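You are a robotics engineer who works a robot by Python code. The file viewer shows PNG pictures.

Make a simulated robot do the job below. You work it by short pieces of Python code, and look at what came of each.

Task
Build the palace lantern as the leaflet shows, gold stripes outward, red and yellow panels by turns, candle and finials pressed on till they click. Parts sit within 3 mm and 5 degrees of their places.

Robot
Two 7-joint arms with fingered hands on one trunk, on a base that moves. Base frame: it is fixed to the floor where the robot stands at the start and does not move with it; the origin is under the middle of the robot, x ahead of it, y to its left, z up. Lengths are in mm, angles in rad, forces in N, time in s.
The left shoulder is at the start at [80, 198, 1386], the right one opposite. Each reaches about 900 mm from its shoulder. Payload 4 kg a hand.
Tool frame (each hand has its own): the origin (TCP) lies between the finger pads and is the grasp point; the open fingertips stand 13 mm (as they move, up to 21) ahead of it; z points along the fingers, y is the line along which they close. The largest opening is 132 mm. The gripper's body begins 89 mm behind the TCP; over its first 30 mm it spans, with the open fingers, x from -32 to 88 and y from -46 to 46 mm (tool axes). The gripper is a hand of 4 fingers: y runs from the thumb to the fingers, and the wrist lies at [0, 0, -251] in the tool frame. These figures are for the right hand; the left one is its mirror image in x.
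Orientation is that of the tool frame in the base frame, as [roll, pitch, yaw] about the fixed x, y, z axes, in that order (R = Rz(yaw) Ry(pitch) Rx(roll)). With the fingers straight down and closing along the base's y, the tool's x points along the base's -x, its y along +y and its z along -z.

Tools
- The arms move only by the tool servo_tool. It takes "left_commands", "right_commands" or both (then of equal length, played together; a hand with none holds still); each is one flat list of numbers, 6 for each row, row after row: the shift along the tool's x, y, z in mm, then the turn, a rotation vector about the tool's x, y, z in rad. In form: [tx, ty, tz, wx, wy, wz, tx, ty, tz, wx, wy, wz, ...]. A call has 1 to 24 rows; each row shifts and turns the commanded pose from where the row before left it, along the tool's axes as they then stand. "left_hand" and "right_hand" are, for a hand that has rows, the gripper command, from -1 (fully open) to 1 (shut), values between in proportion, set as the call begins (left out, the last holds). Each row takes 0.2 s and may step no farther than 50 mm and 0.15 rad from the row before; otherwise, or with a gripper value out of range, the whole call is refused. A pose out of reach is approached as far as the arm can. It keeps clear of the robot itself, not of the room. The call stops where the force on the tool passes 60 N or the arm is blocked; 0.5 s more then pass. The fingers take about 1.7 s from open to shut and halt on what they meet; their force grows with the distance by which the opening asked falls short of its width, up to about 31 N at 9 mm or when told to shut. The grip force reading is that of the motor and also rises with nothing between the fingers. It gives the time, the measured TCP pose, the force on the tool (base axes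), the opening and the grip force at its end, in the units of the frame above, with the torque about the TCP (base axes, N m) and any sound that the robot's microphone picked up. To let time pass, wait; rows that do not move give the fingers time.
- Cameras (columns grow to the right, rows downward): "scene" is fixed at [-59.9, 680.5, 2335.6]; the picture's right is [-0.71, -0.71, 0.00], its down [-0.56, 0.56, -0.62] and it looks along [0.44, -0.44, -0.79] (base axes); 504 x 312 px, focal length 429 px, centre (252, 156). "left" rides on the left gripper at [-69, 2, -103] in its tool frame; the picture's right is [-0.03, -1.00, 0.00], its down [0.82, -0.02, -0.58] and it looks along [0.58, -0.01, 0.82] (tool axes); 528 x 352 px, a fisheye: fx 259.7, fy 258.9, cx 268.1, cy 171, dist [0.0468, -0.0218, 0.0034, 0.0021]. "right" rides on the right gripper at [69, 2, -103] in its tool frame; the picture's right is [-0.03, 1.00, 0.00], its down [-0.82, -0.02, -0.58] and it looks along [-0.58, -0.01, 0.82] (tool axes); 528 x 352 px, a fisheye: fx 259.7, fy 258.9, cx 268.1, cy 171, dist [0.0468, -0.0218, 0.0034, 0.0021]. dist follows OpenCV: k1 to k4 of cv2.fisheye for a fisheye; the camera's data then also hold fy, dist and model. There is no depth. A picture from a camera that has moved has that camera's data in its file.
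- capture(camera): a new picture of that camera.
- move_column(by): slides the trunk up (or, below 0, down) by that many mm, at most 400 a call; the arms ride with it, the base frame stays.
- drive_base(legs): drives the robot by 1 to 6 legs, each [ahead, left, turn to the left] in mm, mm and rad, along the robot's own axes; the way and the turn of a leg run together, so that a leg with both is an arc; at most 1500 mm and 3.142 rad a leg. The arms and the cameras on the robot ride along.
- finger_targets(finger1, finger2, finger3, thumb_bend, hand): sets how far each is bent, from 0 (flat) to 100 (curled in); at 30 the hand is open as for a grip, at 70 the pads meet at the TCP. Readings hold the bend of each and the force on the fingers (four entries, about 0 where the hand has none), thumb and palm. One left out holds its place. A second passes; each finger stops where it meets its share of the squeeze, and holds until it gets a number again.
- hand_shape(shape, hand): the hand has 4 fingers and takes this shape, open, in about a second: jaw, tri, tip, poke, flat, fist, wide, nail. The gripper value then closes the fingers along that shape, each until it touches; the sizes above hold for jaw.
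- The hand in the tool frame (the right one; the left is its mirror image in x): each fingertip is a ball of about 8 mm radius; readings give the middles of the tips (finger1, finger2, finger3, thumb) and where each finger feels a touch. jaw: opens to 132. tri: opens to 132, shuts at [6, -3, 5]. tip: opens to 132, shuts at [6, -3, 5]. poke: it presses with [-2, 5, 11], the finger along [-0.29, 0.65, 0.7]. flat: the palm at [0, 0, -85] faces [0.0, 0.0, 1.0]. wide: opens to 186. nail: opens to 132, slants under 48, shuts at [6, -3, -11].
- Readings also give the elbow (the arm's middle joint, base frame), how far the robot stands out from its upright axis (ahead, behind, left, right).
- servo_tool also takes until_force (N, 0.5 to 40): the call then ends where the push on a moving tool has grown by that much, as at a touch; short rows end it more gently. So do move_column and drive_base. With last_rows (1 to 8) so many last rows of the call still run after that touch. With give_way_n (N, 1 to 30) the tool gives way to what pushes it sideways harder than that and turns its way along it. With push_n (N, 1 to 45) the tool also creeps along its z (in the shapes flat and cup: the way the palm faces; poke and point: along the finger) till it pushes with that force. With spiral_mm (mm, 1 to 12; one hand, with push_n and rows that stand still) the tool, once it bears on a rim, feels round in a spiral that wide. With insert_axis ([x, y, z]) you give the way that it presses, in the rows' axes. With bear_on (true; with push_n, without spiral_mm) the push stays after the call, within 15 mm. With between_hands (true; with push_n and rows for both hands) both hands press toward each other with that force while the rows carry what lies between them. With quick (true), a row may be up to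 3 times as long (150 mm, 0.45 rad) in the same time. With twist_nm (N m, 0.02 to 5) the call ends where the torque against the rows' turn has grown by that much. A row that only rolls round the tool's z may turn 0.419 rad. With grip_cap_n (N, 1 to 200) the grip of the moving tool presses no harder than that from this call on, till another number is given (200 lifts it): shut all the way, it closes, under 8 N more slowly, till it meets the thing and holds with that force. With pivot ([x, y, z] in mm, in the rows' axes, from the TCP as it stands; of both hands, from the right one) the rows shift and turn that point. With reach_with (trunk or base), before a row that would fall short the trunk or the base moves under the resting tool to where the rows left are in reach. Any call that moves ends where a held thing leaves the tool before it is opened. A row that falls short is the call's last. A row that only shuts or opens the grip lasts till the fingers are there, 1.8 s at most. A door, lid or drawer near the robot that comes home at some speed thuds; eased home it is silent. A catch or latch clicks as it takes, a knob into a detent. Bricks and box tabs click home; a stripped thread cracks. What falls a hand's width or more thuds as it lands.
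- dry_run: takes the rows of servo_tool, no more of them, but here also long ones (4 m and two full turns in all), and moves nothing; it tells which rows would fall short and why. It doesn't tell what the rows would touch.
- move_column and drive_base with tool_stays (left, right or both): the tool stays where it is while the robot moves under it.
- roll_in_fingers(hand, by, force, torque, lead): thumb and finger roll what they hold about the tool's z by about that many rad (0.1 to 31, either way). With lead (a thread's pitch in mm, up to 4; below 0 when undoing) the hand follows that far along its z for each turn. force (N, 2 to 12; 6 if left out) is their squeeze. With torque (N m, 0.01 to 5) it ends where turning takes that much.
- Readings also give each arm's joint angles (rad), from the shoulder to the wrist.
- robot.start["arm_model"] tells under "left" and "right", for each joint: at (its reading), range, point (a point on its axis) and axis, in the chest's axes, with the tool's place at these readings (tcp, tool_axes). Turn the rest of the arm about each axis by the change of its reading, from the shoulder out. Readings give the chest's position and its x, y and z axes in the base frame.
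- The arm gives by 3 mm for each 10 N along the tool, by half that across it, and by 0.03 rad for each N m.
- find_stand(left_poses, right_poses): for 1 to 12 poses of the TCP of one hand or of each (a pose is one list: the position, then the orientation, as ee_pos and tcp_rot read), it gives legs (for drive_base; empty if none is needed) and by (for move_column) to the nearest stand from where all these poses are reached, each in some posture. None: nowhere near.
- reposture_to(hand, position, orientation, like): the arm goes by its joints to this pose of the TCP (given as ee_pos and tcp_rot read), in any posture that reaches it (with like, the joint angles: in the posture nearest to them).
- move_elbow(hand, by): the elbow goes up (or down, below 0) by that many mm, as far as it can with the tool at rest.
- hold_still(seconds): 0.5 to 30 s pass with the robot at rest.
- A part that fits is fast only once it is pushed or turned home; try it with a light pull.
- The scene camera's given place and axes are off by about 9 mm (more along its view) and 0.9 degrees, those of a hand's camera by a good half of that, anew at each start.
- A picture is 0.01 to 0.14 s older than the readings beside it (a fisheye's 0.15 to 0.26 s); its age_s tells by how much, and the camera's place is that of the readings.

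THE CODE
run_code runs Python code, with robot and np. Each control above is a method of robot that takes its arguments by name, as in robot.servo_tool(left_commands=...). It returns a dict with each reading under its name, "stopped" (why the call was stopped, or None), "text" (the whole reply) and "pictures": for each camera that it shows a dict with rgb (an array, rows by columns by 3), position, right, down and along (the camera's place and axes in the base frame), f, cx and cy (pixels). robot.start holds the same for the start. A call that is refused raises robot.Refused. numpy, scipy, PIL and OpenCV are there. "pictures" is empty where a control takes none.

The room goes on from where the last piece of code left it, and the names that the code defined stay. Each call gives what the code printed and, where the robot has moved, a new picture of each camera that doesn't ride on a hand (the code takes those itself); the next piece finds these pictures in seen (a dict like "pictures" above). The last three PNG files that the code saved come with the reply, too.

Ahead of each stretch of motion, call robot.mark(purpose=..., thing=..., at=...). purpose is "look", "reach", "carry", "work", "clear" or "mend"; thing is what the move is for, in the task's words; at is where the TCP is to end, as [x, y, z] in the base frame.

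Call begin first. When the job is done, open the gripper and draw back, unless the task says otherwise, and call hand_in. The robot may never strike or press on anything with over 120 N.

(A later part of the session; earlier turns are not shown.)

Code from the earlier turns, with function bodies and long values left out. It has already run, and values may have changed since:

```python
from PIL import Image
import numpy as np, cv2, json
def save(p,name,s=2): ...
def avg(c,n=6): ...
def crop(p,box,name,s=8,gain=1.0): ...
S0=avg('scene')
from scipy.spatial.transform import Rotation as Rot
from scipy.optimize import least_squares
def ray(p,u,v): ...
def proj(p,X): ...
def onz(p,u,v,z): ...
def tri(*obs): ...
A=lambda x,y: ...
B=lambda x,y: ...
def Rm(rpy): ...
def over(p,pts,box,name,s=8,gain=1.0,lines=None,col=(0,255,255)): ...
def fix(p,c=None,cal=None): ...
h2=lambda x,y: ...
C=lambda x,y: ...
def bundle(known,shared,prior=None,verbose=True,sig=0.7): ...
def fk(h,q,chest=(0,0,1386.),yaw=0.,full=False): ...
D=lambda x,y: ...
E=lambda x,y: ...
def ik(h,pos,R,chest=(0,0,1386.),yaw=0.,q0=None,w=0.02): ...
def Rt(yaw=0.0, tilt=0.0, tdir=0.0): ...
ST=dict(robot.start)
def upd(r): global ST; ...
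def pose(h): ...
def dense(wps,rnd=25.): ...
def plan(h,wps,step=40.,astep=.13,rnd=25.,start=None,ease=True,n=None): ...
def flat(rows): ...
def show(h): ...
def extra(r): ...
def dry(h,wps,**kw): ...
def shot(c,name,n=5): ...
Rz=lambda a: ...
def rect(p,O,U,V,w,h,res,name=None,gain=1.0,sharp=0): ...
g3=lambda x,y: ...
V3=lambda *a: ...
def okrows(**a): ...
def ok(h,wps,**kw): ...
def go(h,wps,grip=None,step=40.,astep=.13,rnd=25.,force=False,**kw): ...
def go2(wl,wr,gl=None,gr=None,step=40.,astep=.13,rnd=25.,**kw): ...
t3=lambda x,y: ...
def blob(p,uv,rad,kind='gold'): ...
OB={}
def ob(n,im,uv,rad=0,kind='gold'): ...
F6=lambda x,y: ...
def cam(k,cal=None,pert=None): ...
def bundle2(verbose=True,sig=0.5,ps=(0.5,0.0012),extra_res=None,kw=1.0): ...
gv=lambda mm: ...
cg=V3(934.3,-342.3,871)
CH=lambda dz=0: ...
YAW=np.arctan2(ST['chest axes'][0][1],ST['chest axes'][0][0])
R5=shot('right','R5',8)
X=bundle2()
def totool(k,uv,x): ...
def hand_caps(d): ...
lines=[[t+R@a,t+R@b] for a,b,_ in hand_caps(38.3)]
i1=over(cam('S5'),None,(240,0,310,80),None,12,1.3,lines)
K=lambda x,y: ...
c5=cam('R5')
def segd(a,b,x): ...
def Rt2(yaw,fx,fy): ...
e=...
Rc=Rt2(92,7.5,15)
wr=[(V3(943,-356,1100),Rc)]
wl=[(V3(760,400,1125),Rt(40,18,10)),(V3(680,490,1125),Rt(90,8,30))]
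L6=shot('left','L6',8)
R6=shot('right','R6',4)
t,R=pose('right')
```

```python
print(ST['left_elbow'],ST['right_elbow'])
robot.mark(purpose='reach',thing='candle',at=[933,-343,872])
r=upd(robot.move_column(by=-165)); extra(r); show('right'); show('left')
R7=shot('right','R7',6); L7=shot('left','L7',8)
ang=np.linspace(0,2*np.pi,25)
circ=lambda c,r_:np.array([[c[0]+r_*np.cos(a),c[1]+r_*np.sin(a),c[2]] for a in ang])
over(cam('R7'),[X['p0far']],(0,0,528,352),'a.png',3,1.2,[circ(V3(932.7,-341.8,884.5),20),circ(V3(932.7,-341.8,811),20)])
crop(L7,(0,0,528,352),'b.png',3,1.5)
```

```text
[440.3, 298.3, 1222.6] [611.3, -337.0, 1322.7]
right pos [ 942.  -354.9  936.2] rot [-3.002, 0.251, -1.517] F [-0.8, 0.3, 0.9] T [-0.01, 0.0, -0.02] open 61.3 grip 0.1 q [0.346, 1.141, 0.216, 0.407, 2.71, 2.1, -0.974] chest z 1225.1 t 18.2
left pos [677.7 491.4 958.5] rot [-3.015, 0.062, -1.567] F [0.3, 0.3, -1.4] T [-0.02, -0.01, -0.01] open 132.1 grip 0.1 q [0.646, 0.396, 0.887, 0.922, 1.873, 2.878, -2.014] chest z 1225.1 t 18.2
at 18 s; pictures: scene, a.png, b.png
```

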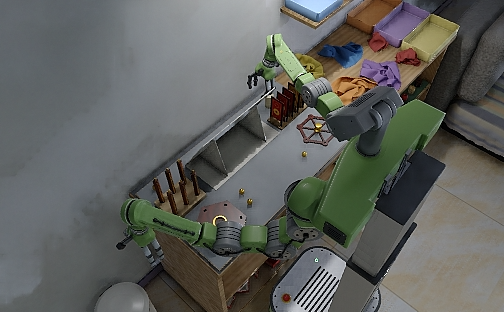

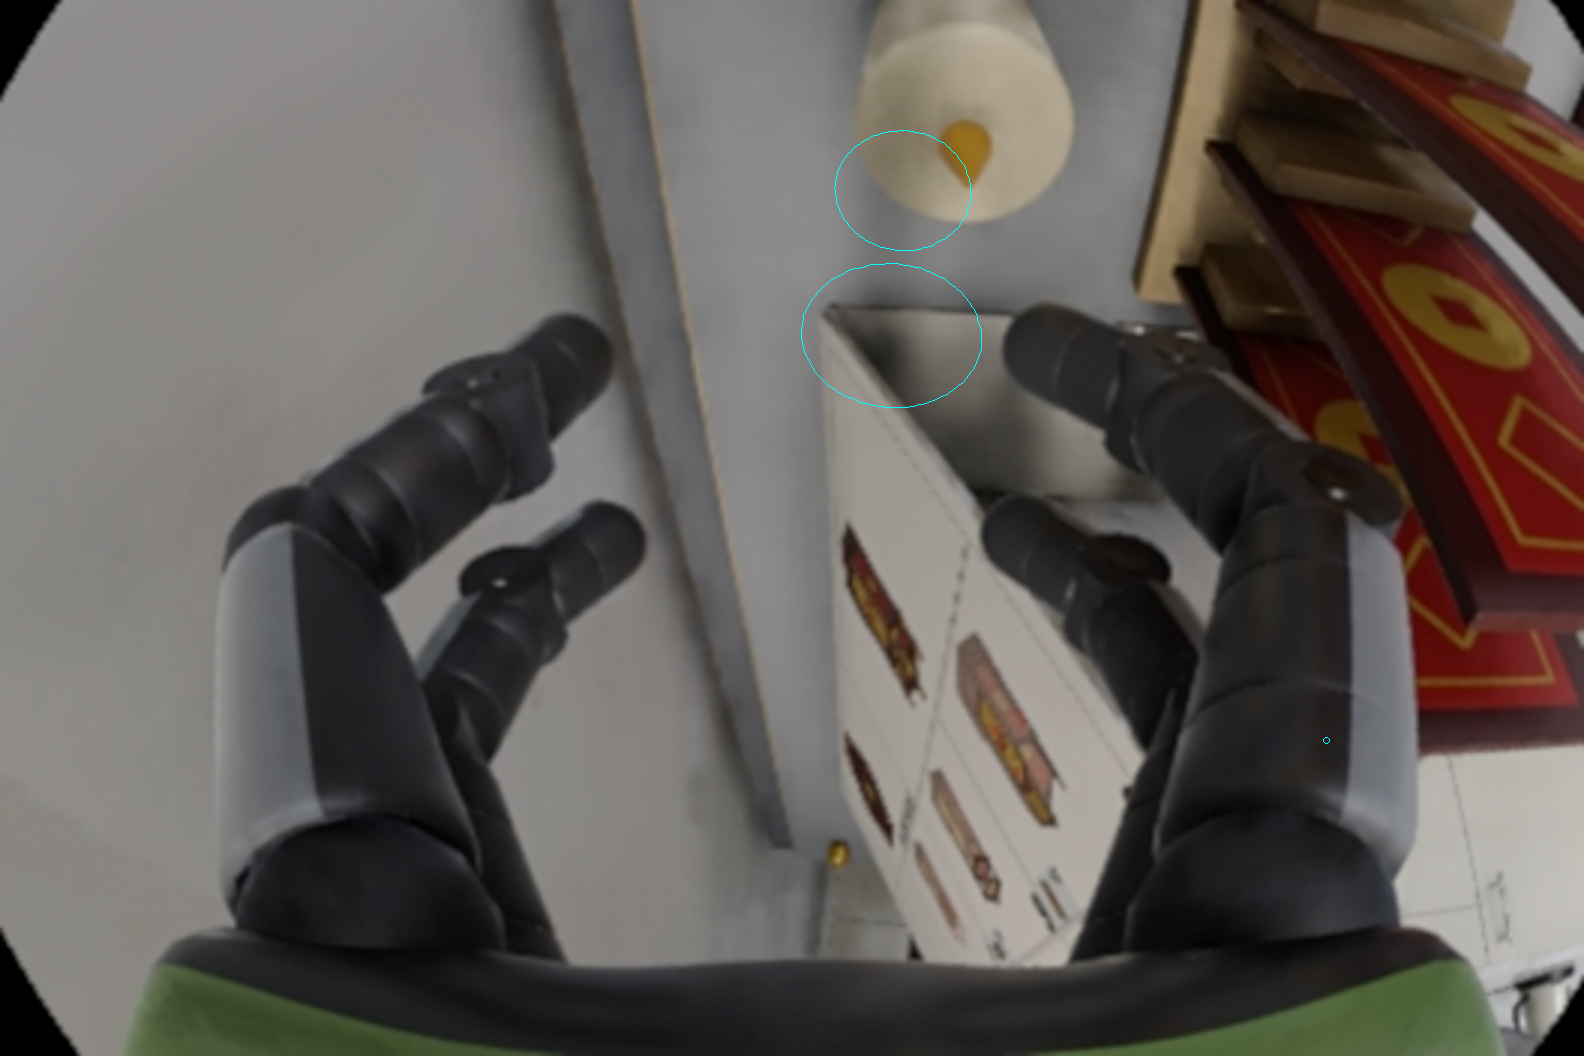

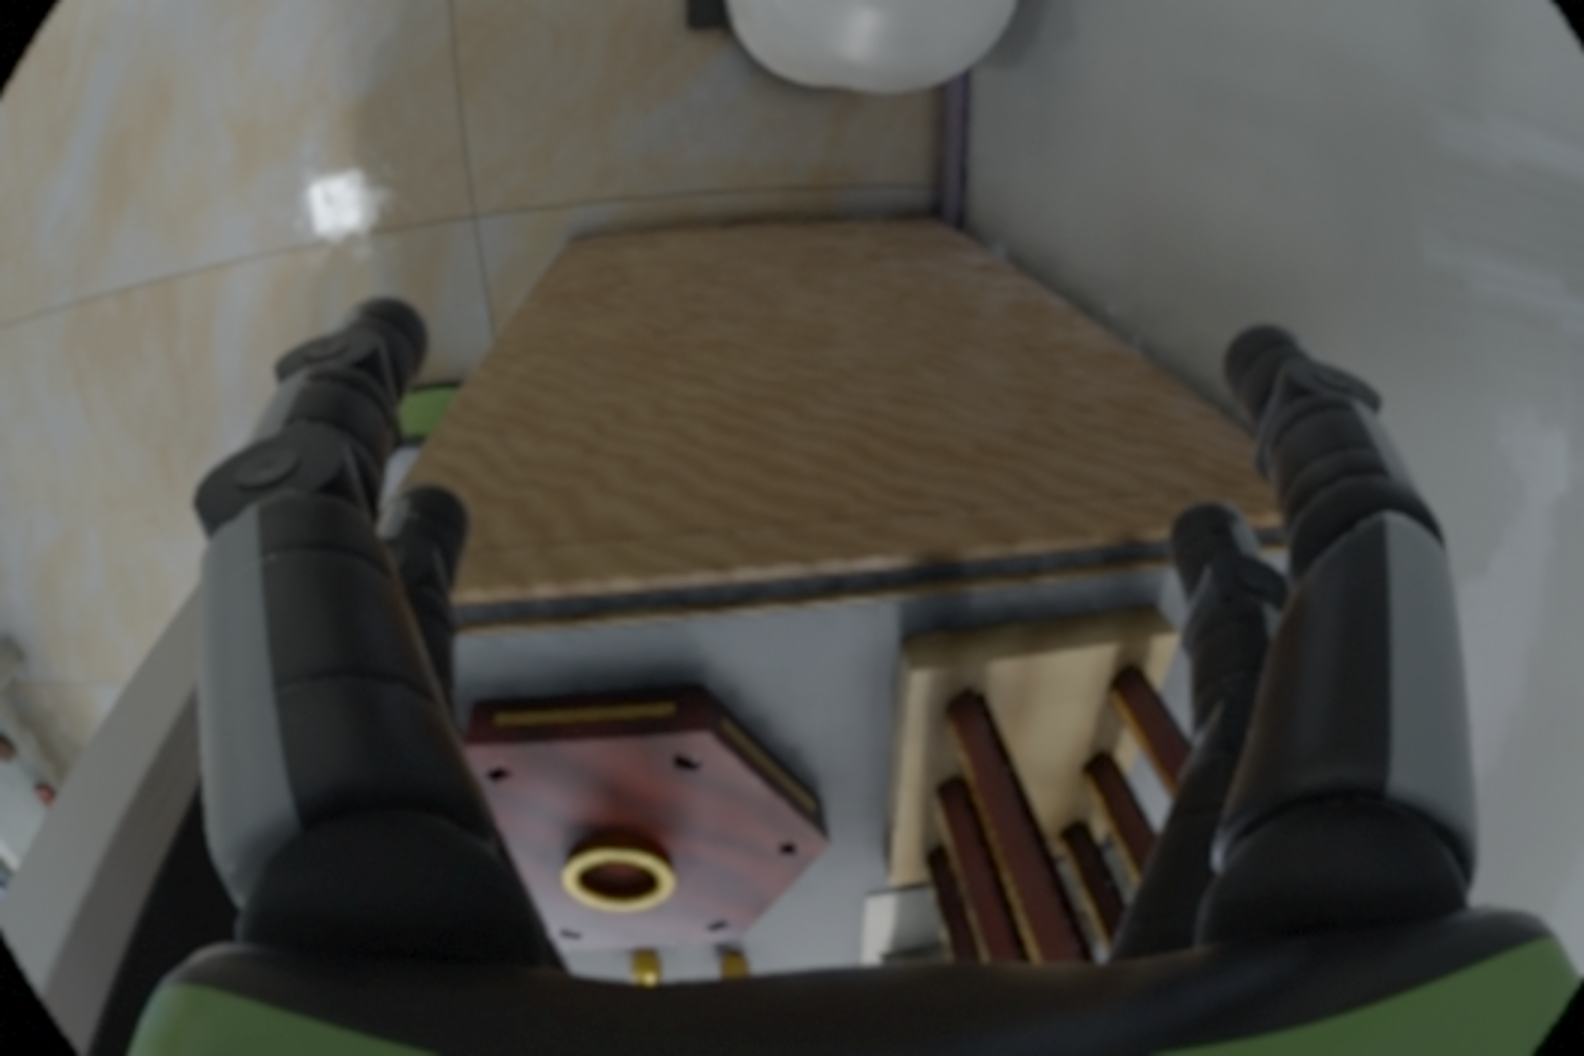

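```python
ln=[circ(V3(932.7,-341.8,884.5),20),circ(V3(932.7,-341.8,811),20)]
ims=[over(cam(k),[X['p0far'],X['fd'],X['ff'],X['fe'],[954,-303,812]],(200,0,528,200),None,3,1.2,ln) for k in('R5','R6')]
im=Image.new('RGB',(984,1200)); im.paste(ims[0],(0,0)); im.paste(ims[1],(0,600)); im.save('a.png')
S7=shot('scene','S7')
ims=[over(cam(k),None,(240,70,300,125),None,9,1.2,ln) for k in('S0','S5','S7')]
im=Image.new('RGB',(1620,495)); [im.paste(a,(540*i,0)) for i,a in enumerate(ims)]; im.save('b.png')
print(R7['position'],R6['position'],R5['position'])
print(tri((cam('R7'),*t3(965,122)),(cam('R5'),*t3(876,95))))
```

```text
[ 931.  -447.2 1019.1] [ 931.4 -448.2 1181.5] [ 916.  -472.6 1169.1]
(array([ 929.51, -459.19, 1104.28]), [18.8, 18.8])
at 18 s; pictures: a.png, b.png
```

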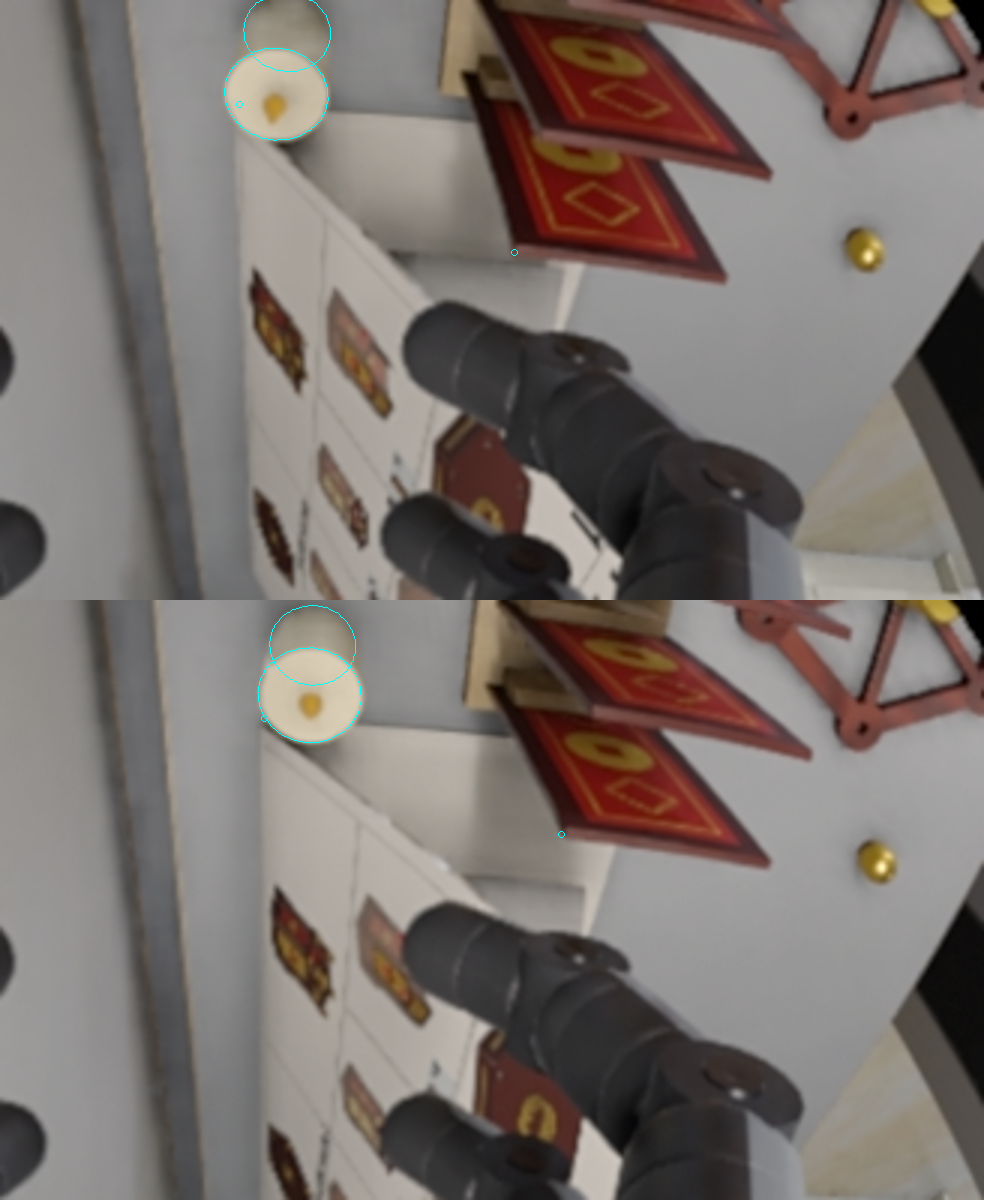

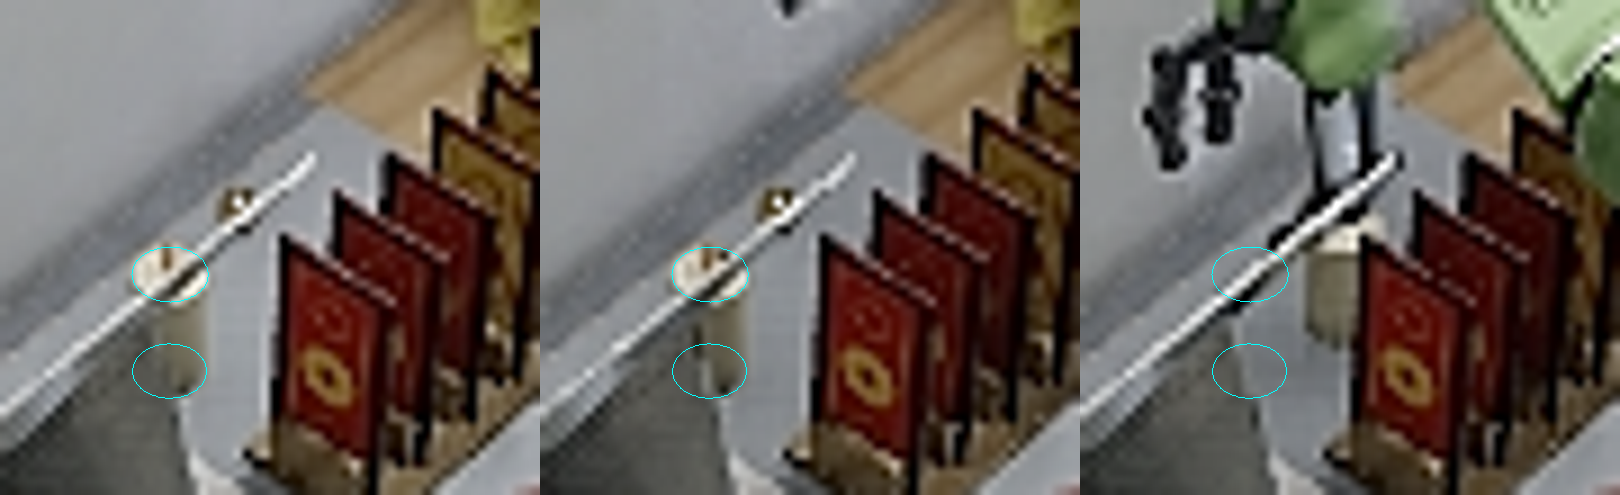

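```python
OB['cand_old']=OB.pop('cand')
R7b=shot('right','R7b',6); print('change',np.abs(R7b['rgb'].astype(int)-R7['rgb']).max())
c7=cam('R7b'); e=[onz(c7,*t3(*uv),884.5) for uv in [(858,125),(1074,122),(967,22),(967,223)]]; print(e,np.linalg.norm(e[0]-e[1]),np.linalg.norm(e[2]-e[3]),np.mean(e,0))
cn=np.mean(e,0)
ln=[circ(cn,20),circ(V3(cn[0],cn[1],811),20)]
over(c7,[X['ff'],X['fe']],(240,0,440,120),'a.png',6,1.3,ln)
d=np.abs(S7['rgb'].astype(int)-S0['rgb']).sum(2); 
i1=over(cam('S7'),[X[k] for k in('fa','fb','fc','fd','fe','ff','c1','c2','c3','h0','h5','h4')],(140,70,350,260),'b.png',6,1.2,ln)
```

```text
change 12
[array([ 941.74, -391.52,  884.5 ]), array([ 902.78, -396.4 ,  884.5 ]), array([ 923.86, -412.68,  884.5 ]), array([ 919.74, -372.71,  884.5 ])] 39.26146677119998 40.18761275985717 [ 922.03 -393.33  884.5 ]
at 18 s; pictures: a.png, b.png
```

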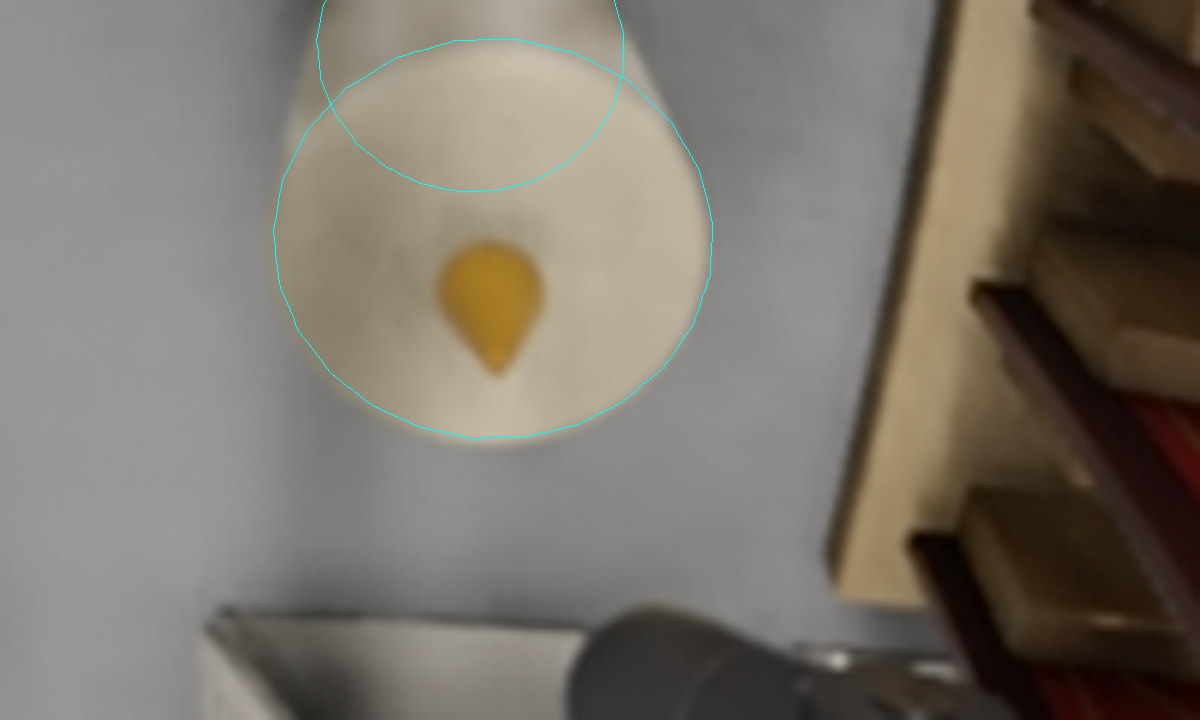

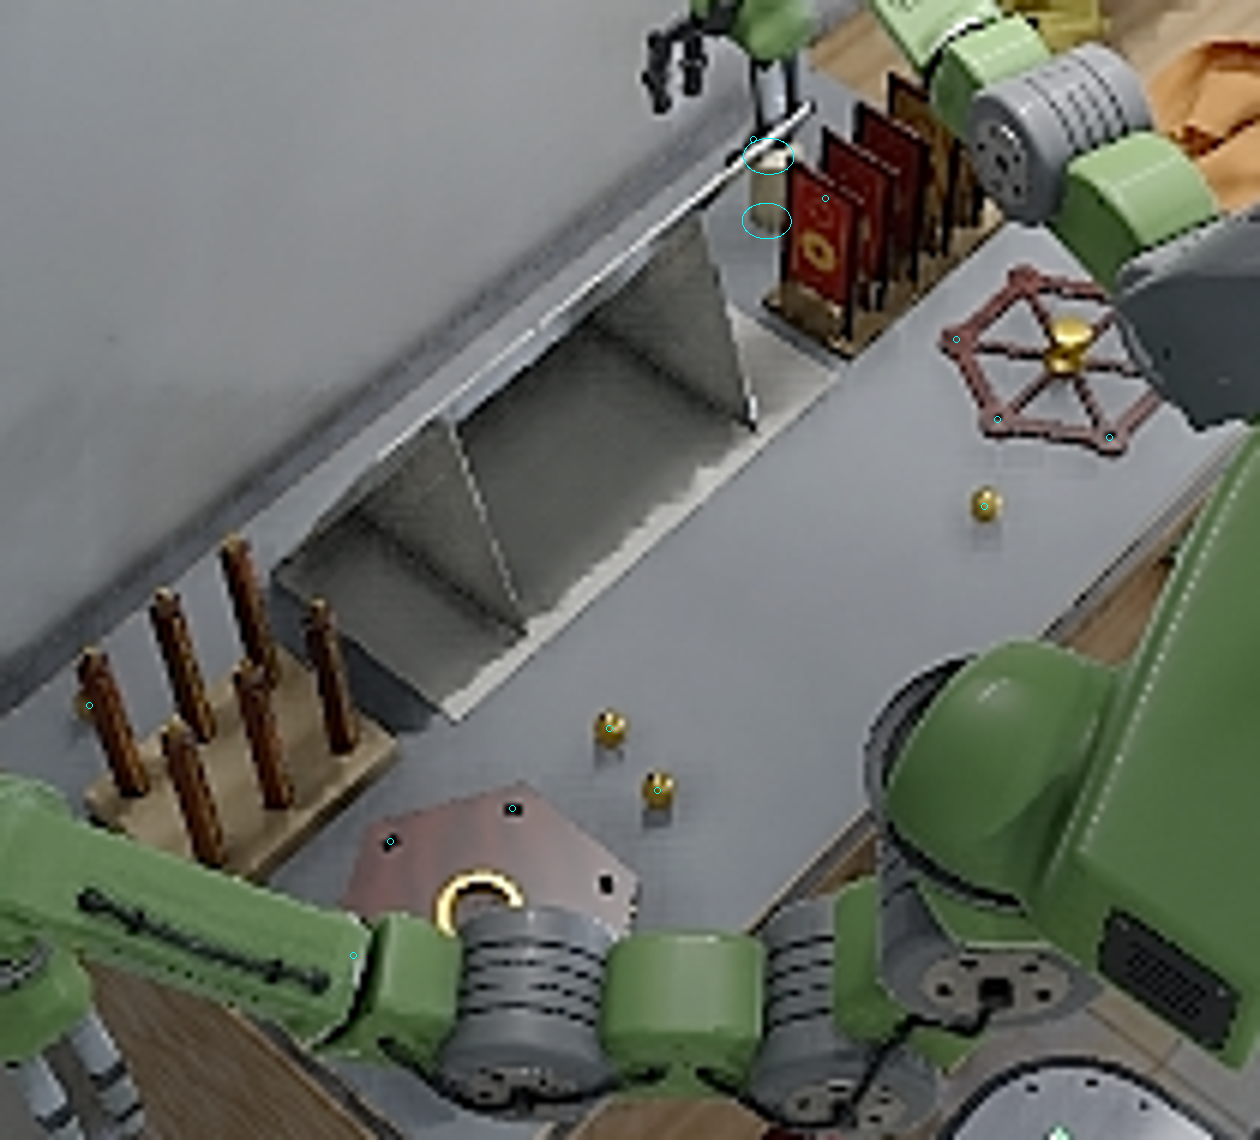

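```python
Rc=Rt2(174,7,4); cg=V3(cn[0],cn[1],867)-5*Rc[:,2]
wr=[(V3(938,-385,942),Rt2(140,7,9)),(cg+V3(2,0,48),Rc)]
# clearance of the fingers to the panel edge plane and the candle on the way
rows,Pp,Rr=plan('right',wr,step=25,astep=.14,rnd=20)
print([round(min((p+R@a)[0]-11 for a,b,_ in hand_caps(38))) for p,R in zip(Pp,Rr)],[round((p+R@V3(88,0,-103))[0]) for p,R in zip(Pp,Rr)])
robot.mark(purpose='reach',thing='candle',at=[float(x) for x in cg])
r=go('right',wr,step=25,astep=.14,rnd=20)
R8=shot('right','R8',6)
over(cam('R8'),[X['ff'],X['fe']],(0,0,528,352),'a.png',3,1.2,ln)
```

```text
[871, 870, 868, 868, 868, 869, 871, 873, 875, 877, 879, 881, 881] [934, 939, 950, 961, 971, 979, 987, 993, 997, 999, 1000, 999, 998]
{"right joints allow a turn about the tool's z of": [5.411, -0.524]}
right pos [ 925.8 -394.1  917.7] rot [-3.058, -0.112, -0.109] F [-0.1, -0.2, -0.3] T [-0.01, 0.0, -0.02] open 61.3 grip 0.0 q [0.344, 0.956, 0.473, 0.354, 2.539, 2.077, -2.416] chest z 1224.0 t 21.7
 err [ 2.38 -0.43 -2.25] [0.09 0.1  0.03]
at 22 s; pictures: scene, a.png
```

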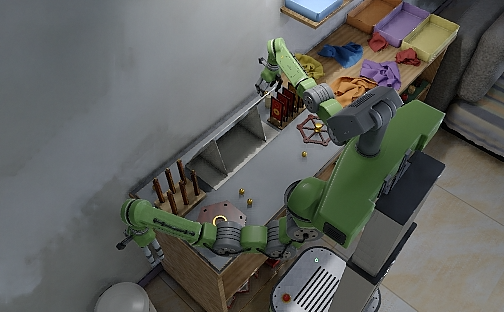

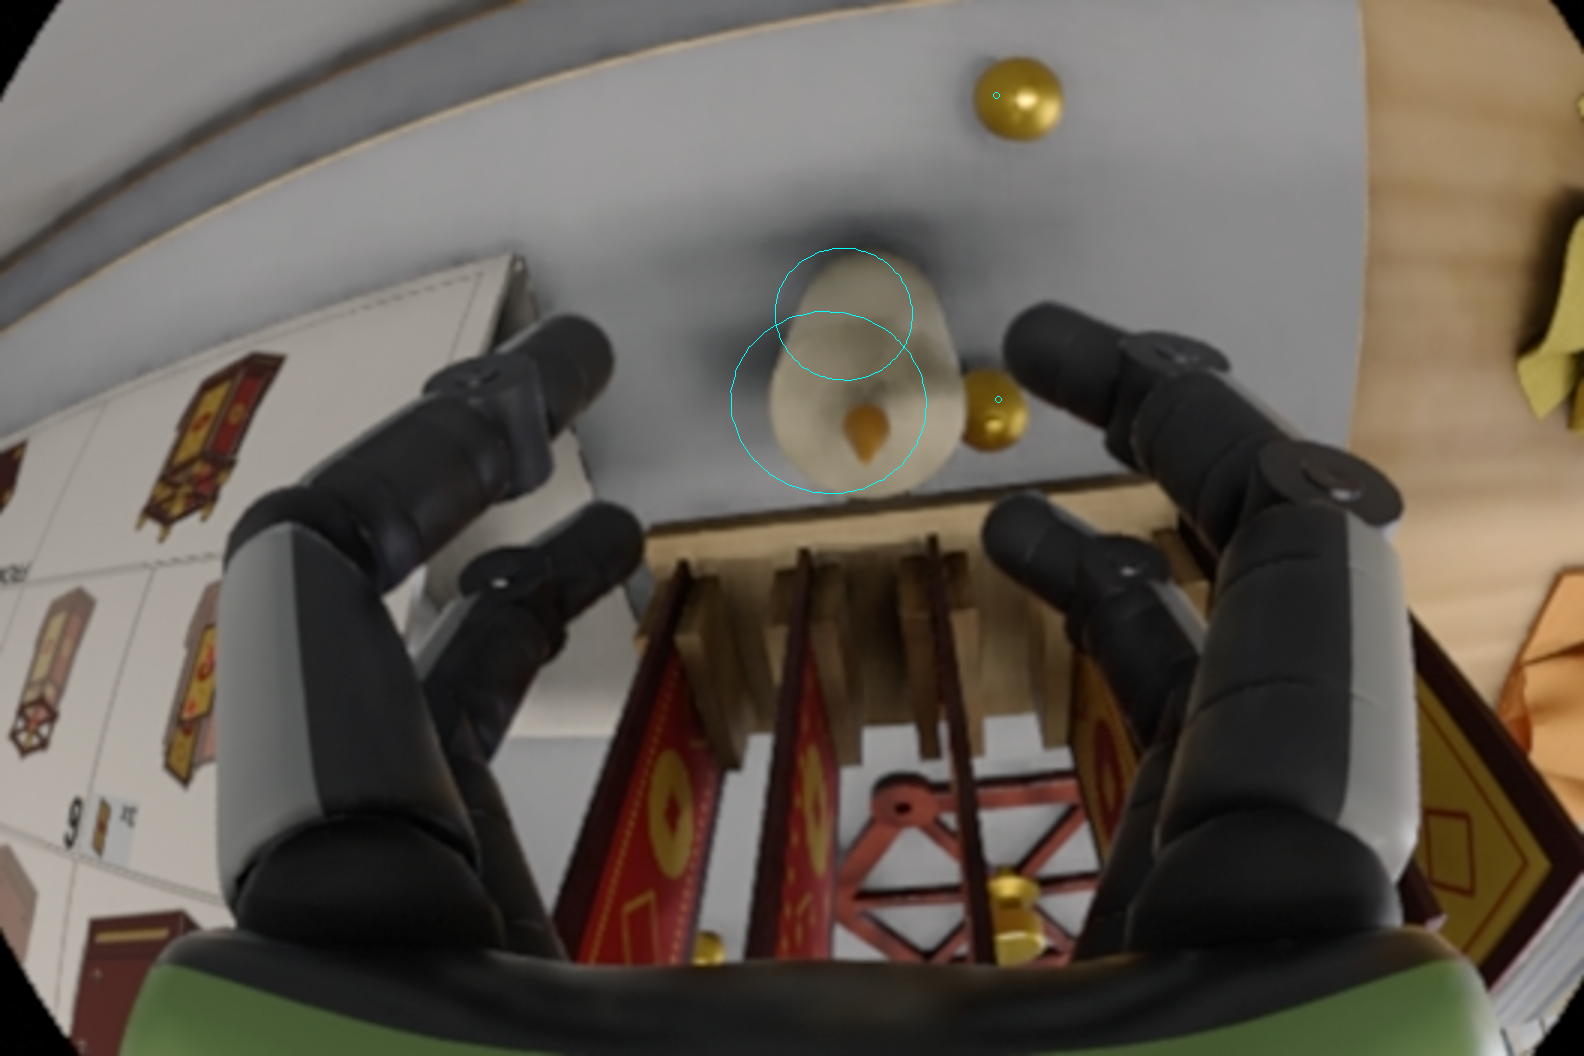

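```python
ob('fe','R8',t3(1019,99),19); ob('ff','R8',t3(987,410)); ob('c3','R8',t3(902,806),5,'dark')
ob('fd','R7',t3(838,854),6); ob('fc','R6',(200+877/3-.5,261/3-.5),11); ob('c1','R6',(200+857/3-.5,129/3-.5),3.5,'dark'); ob('c3','R6',(200+767/3-.5,20/3-.5),3.5,'dark')
ob('p0far','R6',(200+562/3-.5,235/3-.5)); ob('p0near','R6',(200+768/3-.5,263/3-.5))
ob('cardB','R7',t3(829,308)); ob('cardB','R8',t3(516,258)); 
for n,uv in dict(h5=(760,639),h0=(707,722),h1=(589,731),h2=(507,659),h3=(545,564),h4=(684,553)).items(): ob(n,'L6',t3(*uv),5,'dark')
for n,uv in dict(h5=(787,848),h0=(716,926),h1=(570,934),h3=(498,774),h4=(686,763)).items(): ob(n,'L7',t3(*uv),5,'dark')
ob('ring','L6',t3(631,659)); ob('ring','L7',t3(618,877))
for k in('R3',): OB['ring'].pop(k)
X=bundle2()
c8=cam('R8'); e=[onz(c8,*t3(*uv),884.5) for uv in [(769,405),(965,405),(868,316),(868,499)]]; print(e,np.linalg.norm(e[0]-e[1]),np.linalg.norm(e[2]-e[3]),np.mean(e,0))
print('flame tip',tri((cam('R7'),*t3(968,188)),(c8,*t3(866,463))))
print(robot.capture(camera='right').get('clock'))
```

```text
scene [1.01 0.09 1.74] [-17.89  -6.33   2.62] sd [5.   4.9  3.92] [2.77 2.79 2.45]
left [-5.5   6.97  0.42] [ 7.03  4.83 -4.45] sd [0.8  0.61 0.72] [2.11 1.88 1.45]
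right [-2.15  3.77 -1.85] [-1.14  1.2  -1.28] sd [0.59 0.61 0.64] [2.08 1.64 1.47]
ring [602.13 209.99 849.65] S0:0.4 L0:0.9 L4:0.2 L5:0.4 L6:0.4 L7:0.1
h1 [563.53 134.45 841.11] S0:0.1 L0:0.5 L4:0.1 R3:0.1 R4:0.4 L5:0.2 L6:0.1 L7:0.2
h2 [518.09 206.09 840.94] S0:0.2 L0:0.2 L5:0.1 L6:0.1
h3 [557.06 281.13 841.  ] S0:0.2 L0:0.2 R0:1.0 L5:0.4 L6:0.1 L7:0.1
c1 [ 647.38 -360.14  820.48] S0:0.6 R0:0.2 R2:0.1 R3:0.1 R4:0.3 L1:0.2 R5:0.2 R6:0.3
c2 [ 576.18 -406.23  819.81] S0:0.5 R0:0.1 R2:0.1 R3:0.1
c3 [ 722.58 -398.8   820.92] S0:0.0 R0:0.8 R2:0.2 R3:0.2 R4:1.2 R8:0.1 R6:0.7
fa [656.24  41.31 823.82] L1:0.1 S1:0.1 L5:0.1
fb [597.86  52.41 823.31] L1:0.2 R2:0.4 R3:0.3 R4:0.1 S1:0.1 L5:0.1
fc [ 599.37 -289.18  822.75] L1:0.2 L2:0.3 L3:0.3 R0:0.2 R2:0.2 R3:0.0 R4:0.1 S0:0.4 L5:0.1 R5:0.1 R6:0.1
fd [930.44 282.33 822.37] L1:0.2 L2:1.2 L4:0.1 L5:0.2 R5:0.1 R7:1.0
fe [ 980.07 -446.12  822.44] L2:0.5 L3:0.1 L4:0.7 R8:0.1
ff [ 895.6  -433.12  825.13] L4:0.4 R4:0.9 R8:0.4
c4 [ 581.95 -495.99  813.01] R2:0.1 R3:0.1
h0 [648.76 138.47 841.09] S0:0.1 R3:0.1 L5:0.1 L6:0.3 L7:0.2
h5 [687.73 213.01 840.99] S0:0.0 R3:0.4 L4:0.1 L5:0.1 L6:0.1 L7:0.2
h4 [641.26 285.39 841.21] S0:0.1 L5:0.3 L6:0.3 L7:0.3
cardTR [ 804.9  -309.39 1076.88] L1:0.2 R4:0.2 S0:0.4
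cardTL [ 782.93  111.2  1076.41] L1:0.1 L4:0.4 R5:1.8
p0far [ 852.11 -337.51  971.17] R4:0.5 R3:0.6 S0:0.4 R5:0.7 R6:0.3
p0near [ 779.46 -341.82  971.19] R4:1.1 R3:0.7 S0:0.6 R5:0.6 R6:0.9
cand_old [ 932.61 -341.41  884.53] L4:0.1 R4:0.7 R3:1.0 S0:0.0 R5:0.3
cardB [ 953.53 -297.36  809.47] R7:0.0 R8:0.0
[array([ 924.12, -382.16,  884.5 ]), array([ 920.69, -421.69,  884.5 ]), array([ 940.7 , -403.96,  884.5 ]), array([ 900.86, -400.22,  884.5 ])] 39.67304274642731 40.00756412105258 [ 921.59 -402.01  884.5 ]
flame tip (array([ 925.51, -401.27,  923.75]), [2.6, 2.6])
None
at 22 s; pictures: none, as the robot has not moved
```

```python
cn=V3(921.6,-402.0,884.5); cg=V3(cn[0],cn[1],867)-5*Rc[:,2]
robot.mark(purpose='reach',thing='candle',at=[float(x) for x in cg])
r=go('right',[(cg+V3(0,0,28),Rc),(cg,Rc)],step=18,rnd=8)
R9=shot('right','R9',4)
over(cam('R9'),[X['ff'],X['fe']],(130,60,400,300),'a.png',4,1.2,[circ(cn,20),circ(V3(cn[0],cn[1],811),20)])
```

```text
{"right joints allow a turn about the tool's z of": [5.411, -0.698]}
right pos [ 921.6 -401.6  872.5] rot [-3.054, -0.122, -0.111] F [0.0, -0.3, -0.8] T [-0.03, -0.03, 0.0] open 61.3 grip 0.0 q [0.358, 0.888, 0.431, 0.408, 2.597, 1.979, -2.382] chest z 1224.0 t 23.0
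 err [0.61 0.75 0.55] [ 0.25 -0.49 -0.05]
at 23 s; pictures: scene, a.png
```

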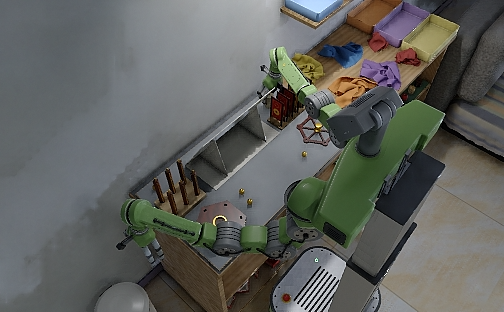

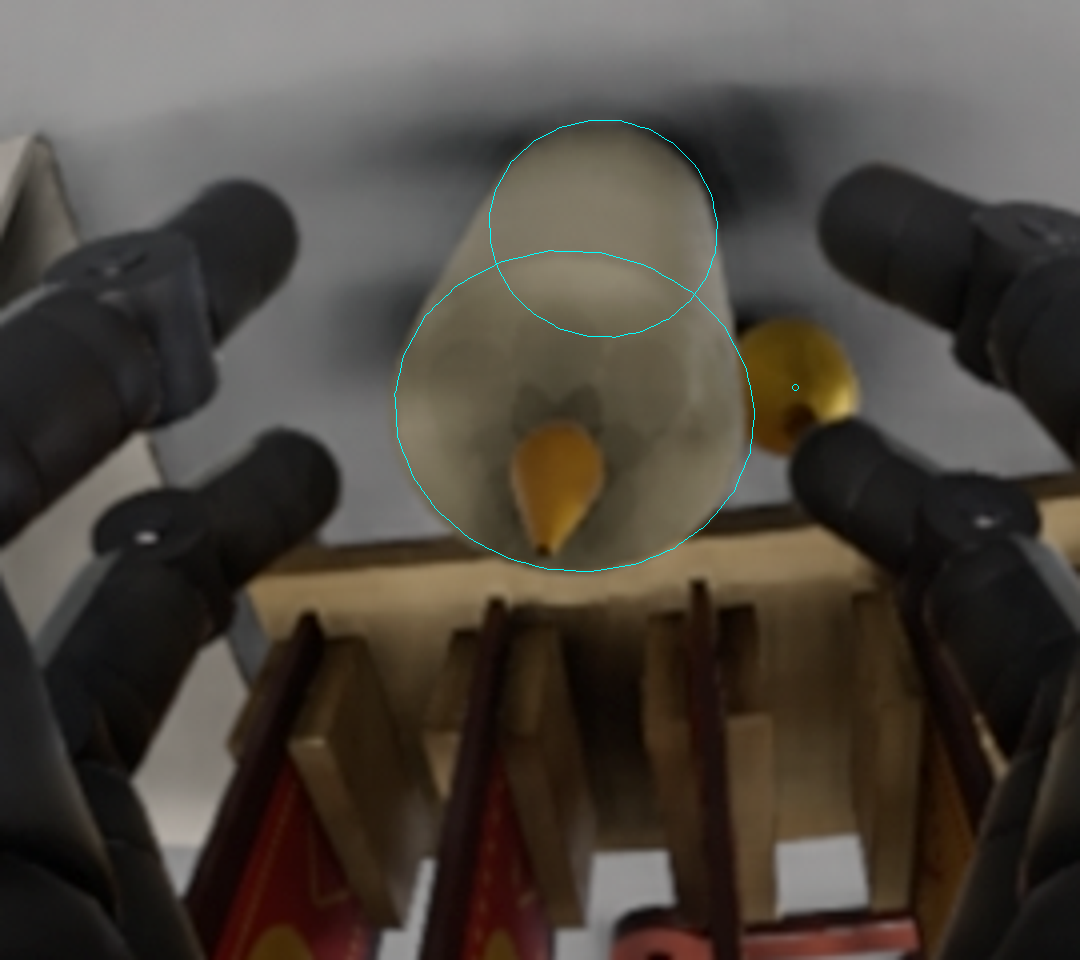

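```python
def grip(h,v,n=1,**kw):
    r=upd(robot.servo_tool(**{h+'_commands':[0.]*6*n,h+'_hand':float(v)},**kw)); extra(r); show(h); print(' tips',ST[h+'_fingertips'],ST[h+'_finger forces'],{k:v for k,v in r.items() if 'touch' in k}); return r
r=grip('right',1)
R10=shot('right','R10',4)
over(cam('R10'),[X['ff'],X['fe']],(130,60,400,300),'a.png',4,1.2,[circ(cn,20),circ(V3(cn[0],cn[1],811),20)])
```

```text
{'left_mean force': [0.07, -0.1, 0.0], 'right_mean force': [-0.13, -0.01, 0.13], "right joints allow a turn about the tool's z of": [5.411, -0.698]}
right pos [ 922.1 -401.4  872.5] rot [-3.054, -0.122, -0.111] F [-0.5, 0.4, 0.2] T [-0.02, -0.02, 0.02] open 20.0 grip 31.5 q [0.356, 0.892, 0.428, 0.407, 2.599, 1.977, -2.381] chest z 1224.0 t 25.3
 tips [[17.8, 15.9, 3.7], [-17.6, 16.8, 5.4], [-17.8, -15.7, 3.0], [19.9, -13.1, 3.1]] [26.6, 28.2, 27.6, 0.1, 24.6, 0.0] {'right_touch': [[15.9, 13.3, 4.8], [-14.6, 14.1, 8.5], [-13.9, -13.2, 7.4], [15.8, -10.7, 3.2]]}
at 25 s; pictures: scene, a.png
```

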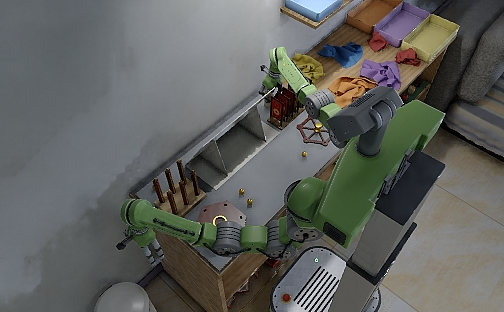

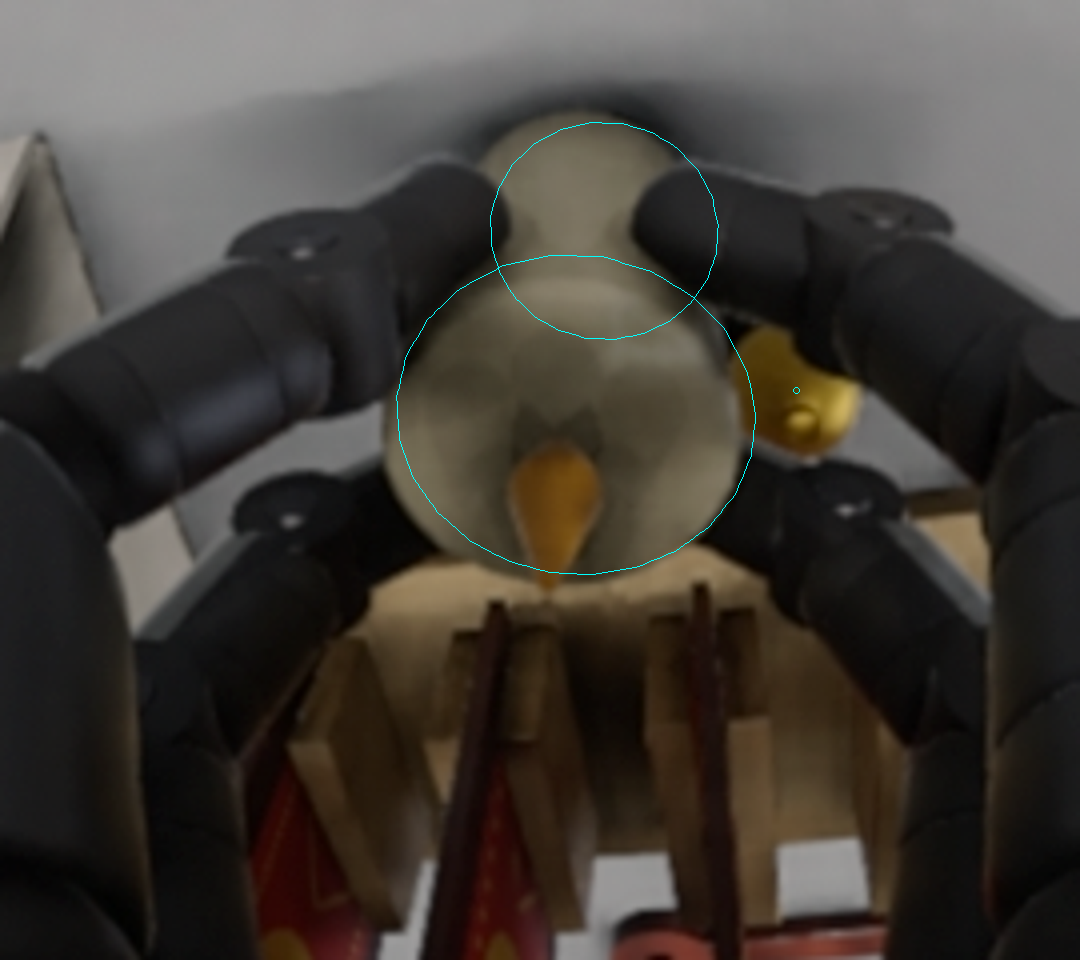

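```python
ring=X['ring']; hc=np.mean([X['h%d'%i] for i in range(6)],0); print(hc,[ (round(np.hypot(*(X['h%d'%i]-hc)[:2]),1),round(np.degrees(np.arctan2(*(X['h%d'%i]-hc)[1::-1])),1)) for i in range(6)])
robot.mark(purpose='carry',thing='candle',at=[603,210,903])
r=upd(robot.move_column(by=190)); extra(r); show('right')
R11=shot('right','R11',6)
crop(R11,(180,60,370,240),'a.png',6,1.2)
```

```text
[602.74 209.76 841.06] [(np.float64(84.9), np.float64(-57.2)), (np.float64(84.9), np.float64(-117.5)), (np.float64(84.7), np.float64(-177.5)), (np.float64(84.7), np.float64(122.6)), (np.float64(84.9), np.float64(63.0)), (np.float64(85.1), np.float64(2.2))]
right pos [ 921.4 -400.3 1062.2] rot [-3.057, -0.119, -0.111] F [0.2, 0.4, -0.2] T [0.0, 0.0, 0.0] open 19.9 grip 30.9 q [0.356, 0.89, 0.466, 0.363, 2.602, 1.969, -2.377] chest z 1411.1 t 28.0
at 28 s; pictures: scene, a.png
```

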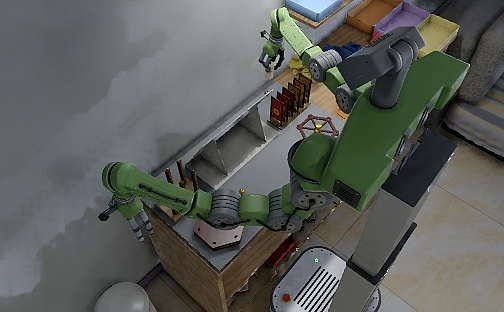

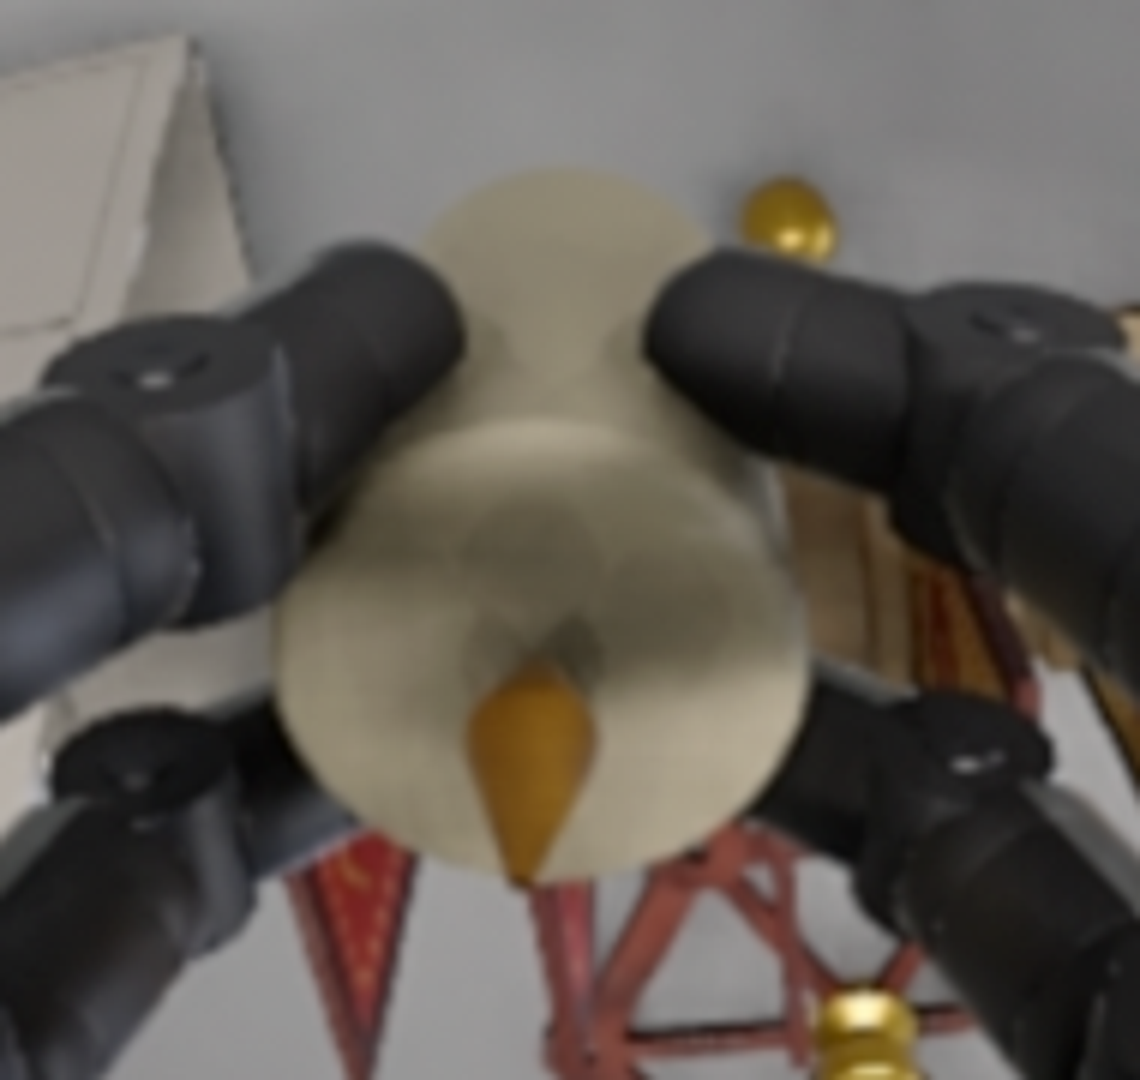

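```python
from scipy.ndimage import map_coordinates
def edges(p,Xs,Ts,w=3.,chan=None):
    # for 3D outline points Xs with tangents Ts: strongest colour edge along the picture normal
    a=p['rgb'].astype(float); uv=proj(p,Xs); t=proj(p,Xs+0.3*Ts)-uv; t/=np.linalg.norm(t,axis=1)[:,None]; n=np.stack([t[:,1],-t[:,0]],1)
    s=np.arange(-w-.5,w+.51,.25); out=[];wt=[]
    for q,nn,tt in zip(uv,n,t):
        pr=0
        for k in(-.7,0,.7):
            pts=q+s[:,None]*nn+k*tt; pr=pr+np.stack([map_coordinates(a[...,c],[pts[:,1],pts[:,0]],order=1,mode='nearest') for c in range(3)],1)/3
        g=np.linalg.norm(pr[4:]-pr[:-4],axis=1); sm=s[2:-2]; i=g.argmax(); lo,hi=max(0,i-4),min(len(g),i+5); gg=np.clip(g[lo:hi]-.6*g[i],0,None)
        out.append(q+nn*(gg@sm[lo:hi])/gg.sum()); wt.append(g[i])
    return np.array(out),n,np.array(wt)
def edgefit(ps,model,x0,prior=None,ws=(4,2.5,1.5),minw=4):
    x=np.array(x0,float); x00=x.copy()
    for w in ws:
        E=[edges(p,*model(x,i),w=w) for i,p in enumerate(ps)]
        def f(x):
            r=[((proj(p,model(x,i)[0])-e[0])*e[1]).sum(1)*(e[2]>minw)*np.minimum(1,e[2]/15)/.3 for i,(p,e) in enumerate(zip(ps,E))]
            if prior is not None: r.append((x-x00)/prior)
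            return np.concatenate(r)
        s=least_squares(f,x,loss='cauchy'); x=s.x
    sd=np.sqrt(np.diag(np.linalg.inv(s.jac.T@s.jac+1e-9*np.eye(len(x)))))
    return x,sd,float(np.median(np.abs(s.fun))*.3)
t,R=pose('right'); c11=cam('R11')
def cyl(x,i=0):
    Q=Rot.from_rotvec([x[3]/100,x[4]/100,0]).as_matrix(); top=V3(*x[:3]); P=[];T=[]
    for a in np.radians(list(range(-35,36,7))+list(range(100,165,7))+list(range(196,262,7))): P.append(top+Q@V3(20*np.cos(a),20*np.sin(a),0)); T.append(Q@V3(-np.sin(a),np.cos(a),0))
    for a in np.radians(range(-60,50,5)): P.append(top+Q@V3(20*np.cos(a),20*np.sin(a),-74.5)); T.append(Q@V3(-np.sin(a),np.cos(a),0))
    return np.array(P),np.array(T)
x,sd,m=edgefit([c11],cyl,[t[0]-1,t[1],t[2]+13,2,-3],ws=(5,3,2,1.5)); print(x,sd,m)
over(c11,cyl(x)[0],(180,60,370,240),'a.png',6,1.2)
Q=Rot.from_rotvec([x[3]/100,x[4]/100,0]).as_matrix(); cfoot=R.T@(x[:3]-74.5*Q[:,2]-t); cax=R.T@Q[:,2]; print(cfoot,cax,R.T@(x[:3]-t))
```

```text
[ 918.85 -399.79 1075.74    3.7    -5.96] [0.1  0.07 0.18 0.32 0.15] 0.08290641687053922
[-5.72  1.68 60.6 ] [ 0.06 -0.04 -1.  ] [ -0.97  -1.38 -13.68]
at 28 s; pictures: a.png
```

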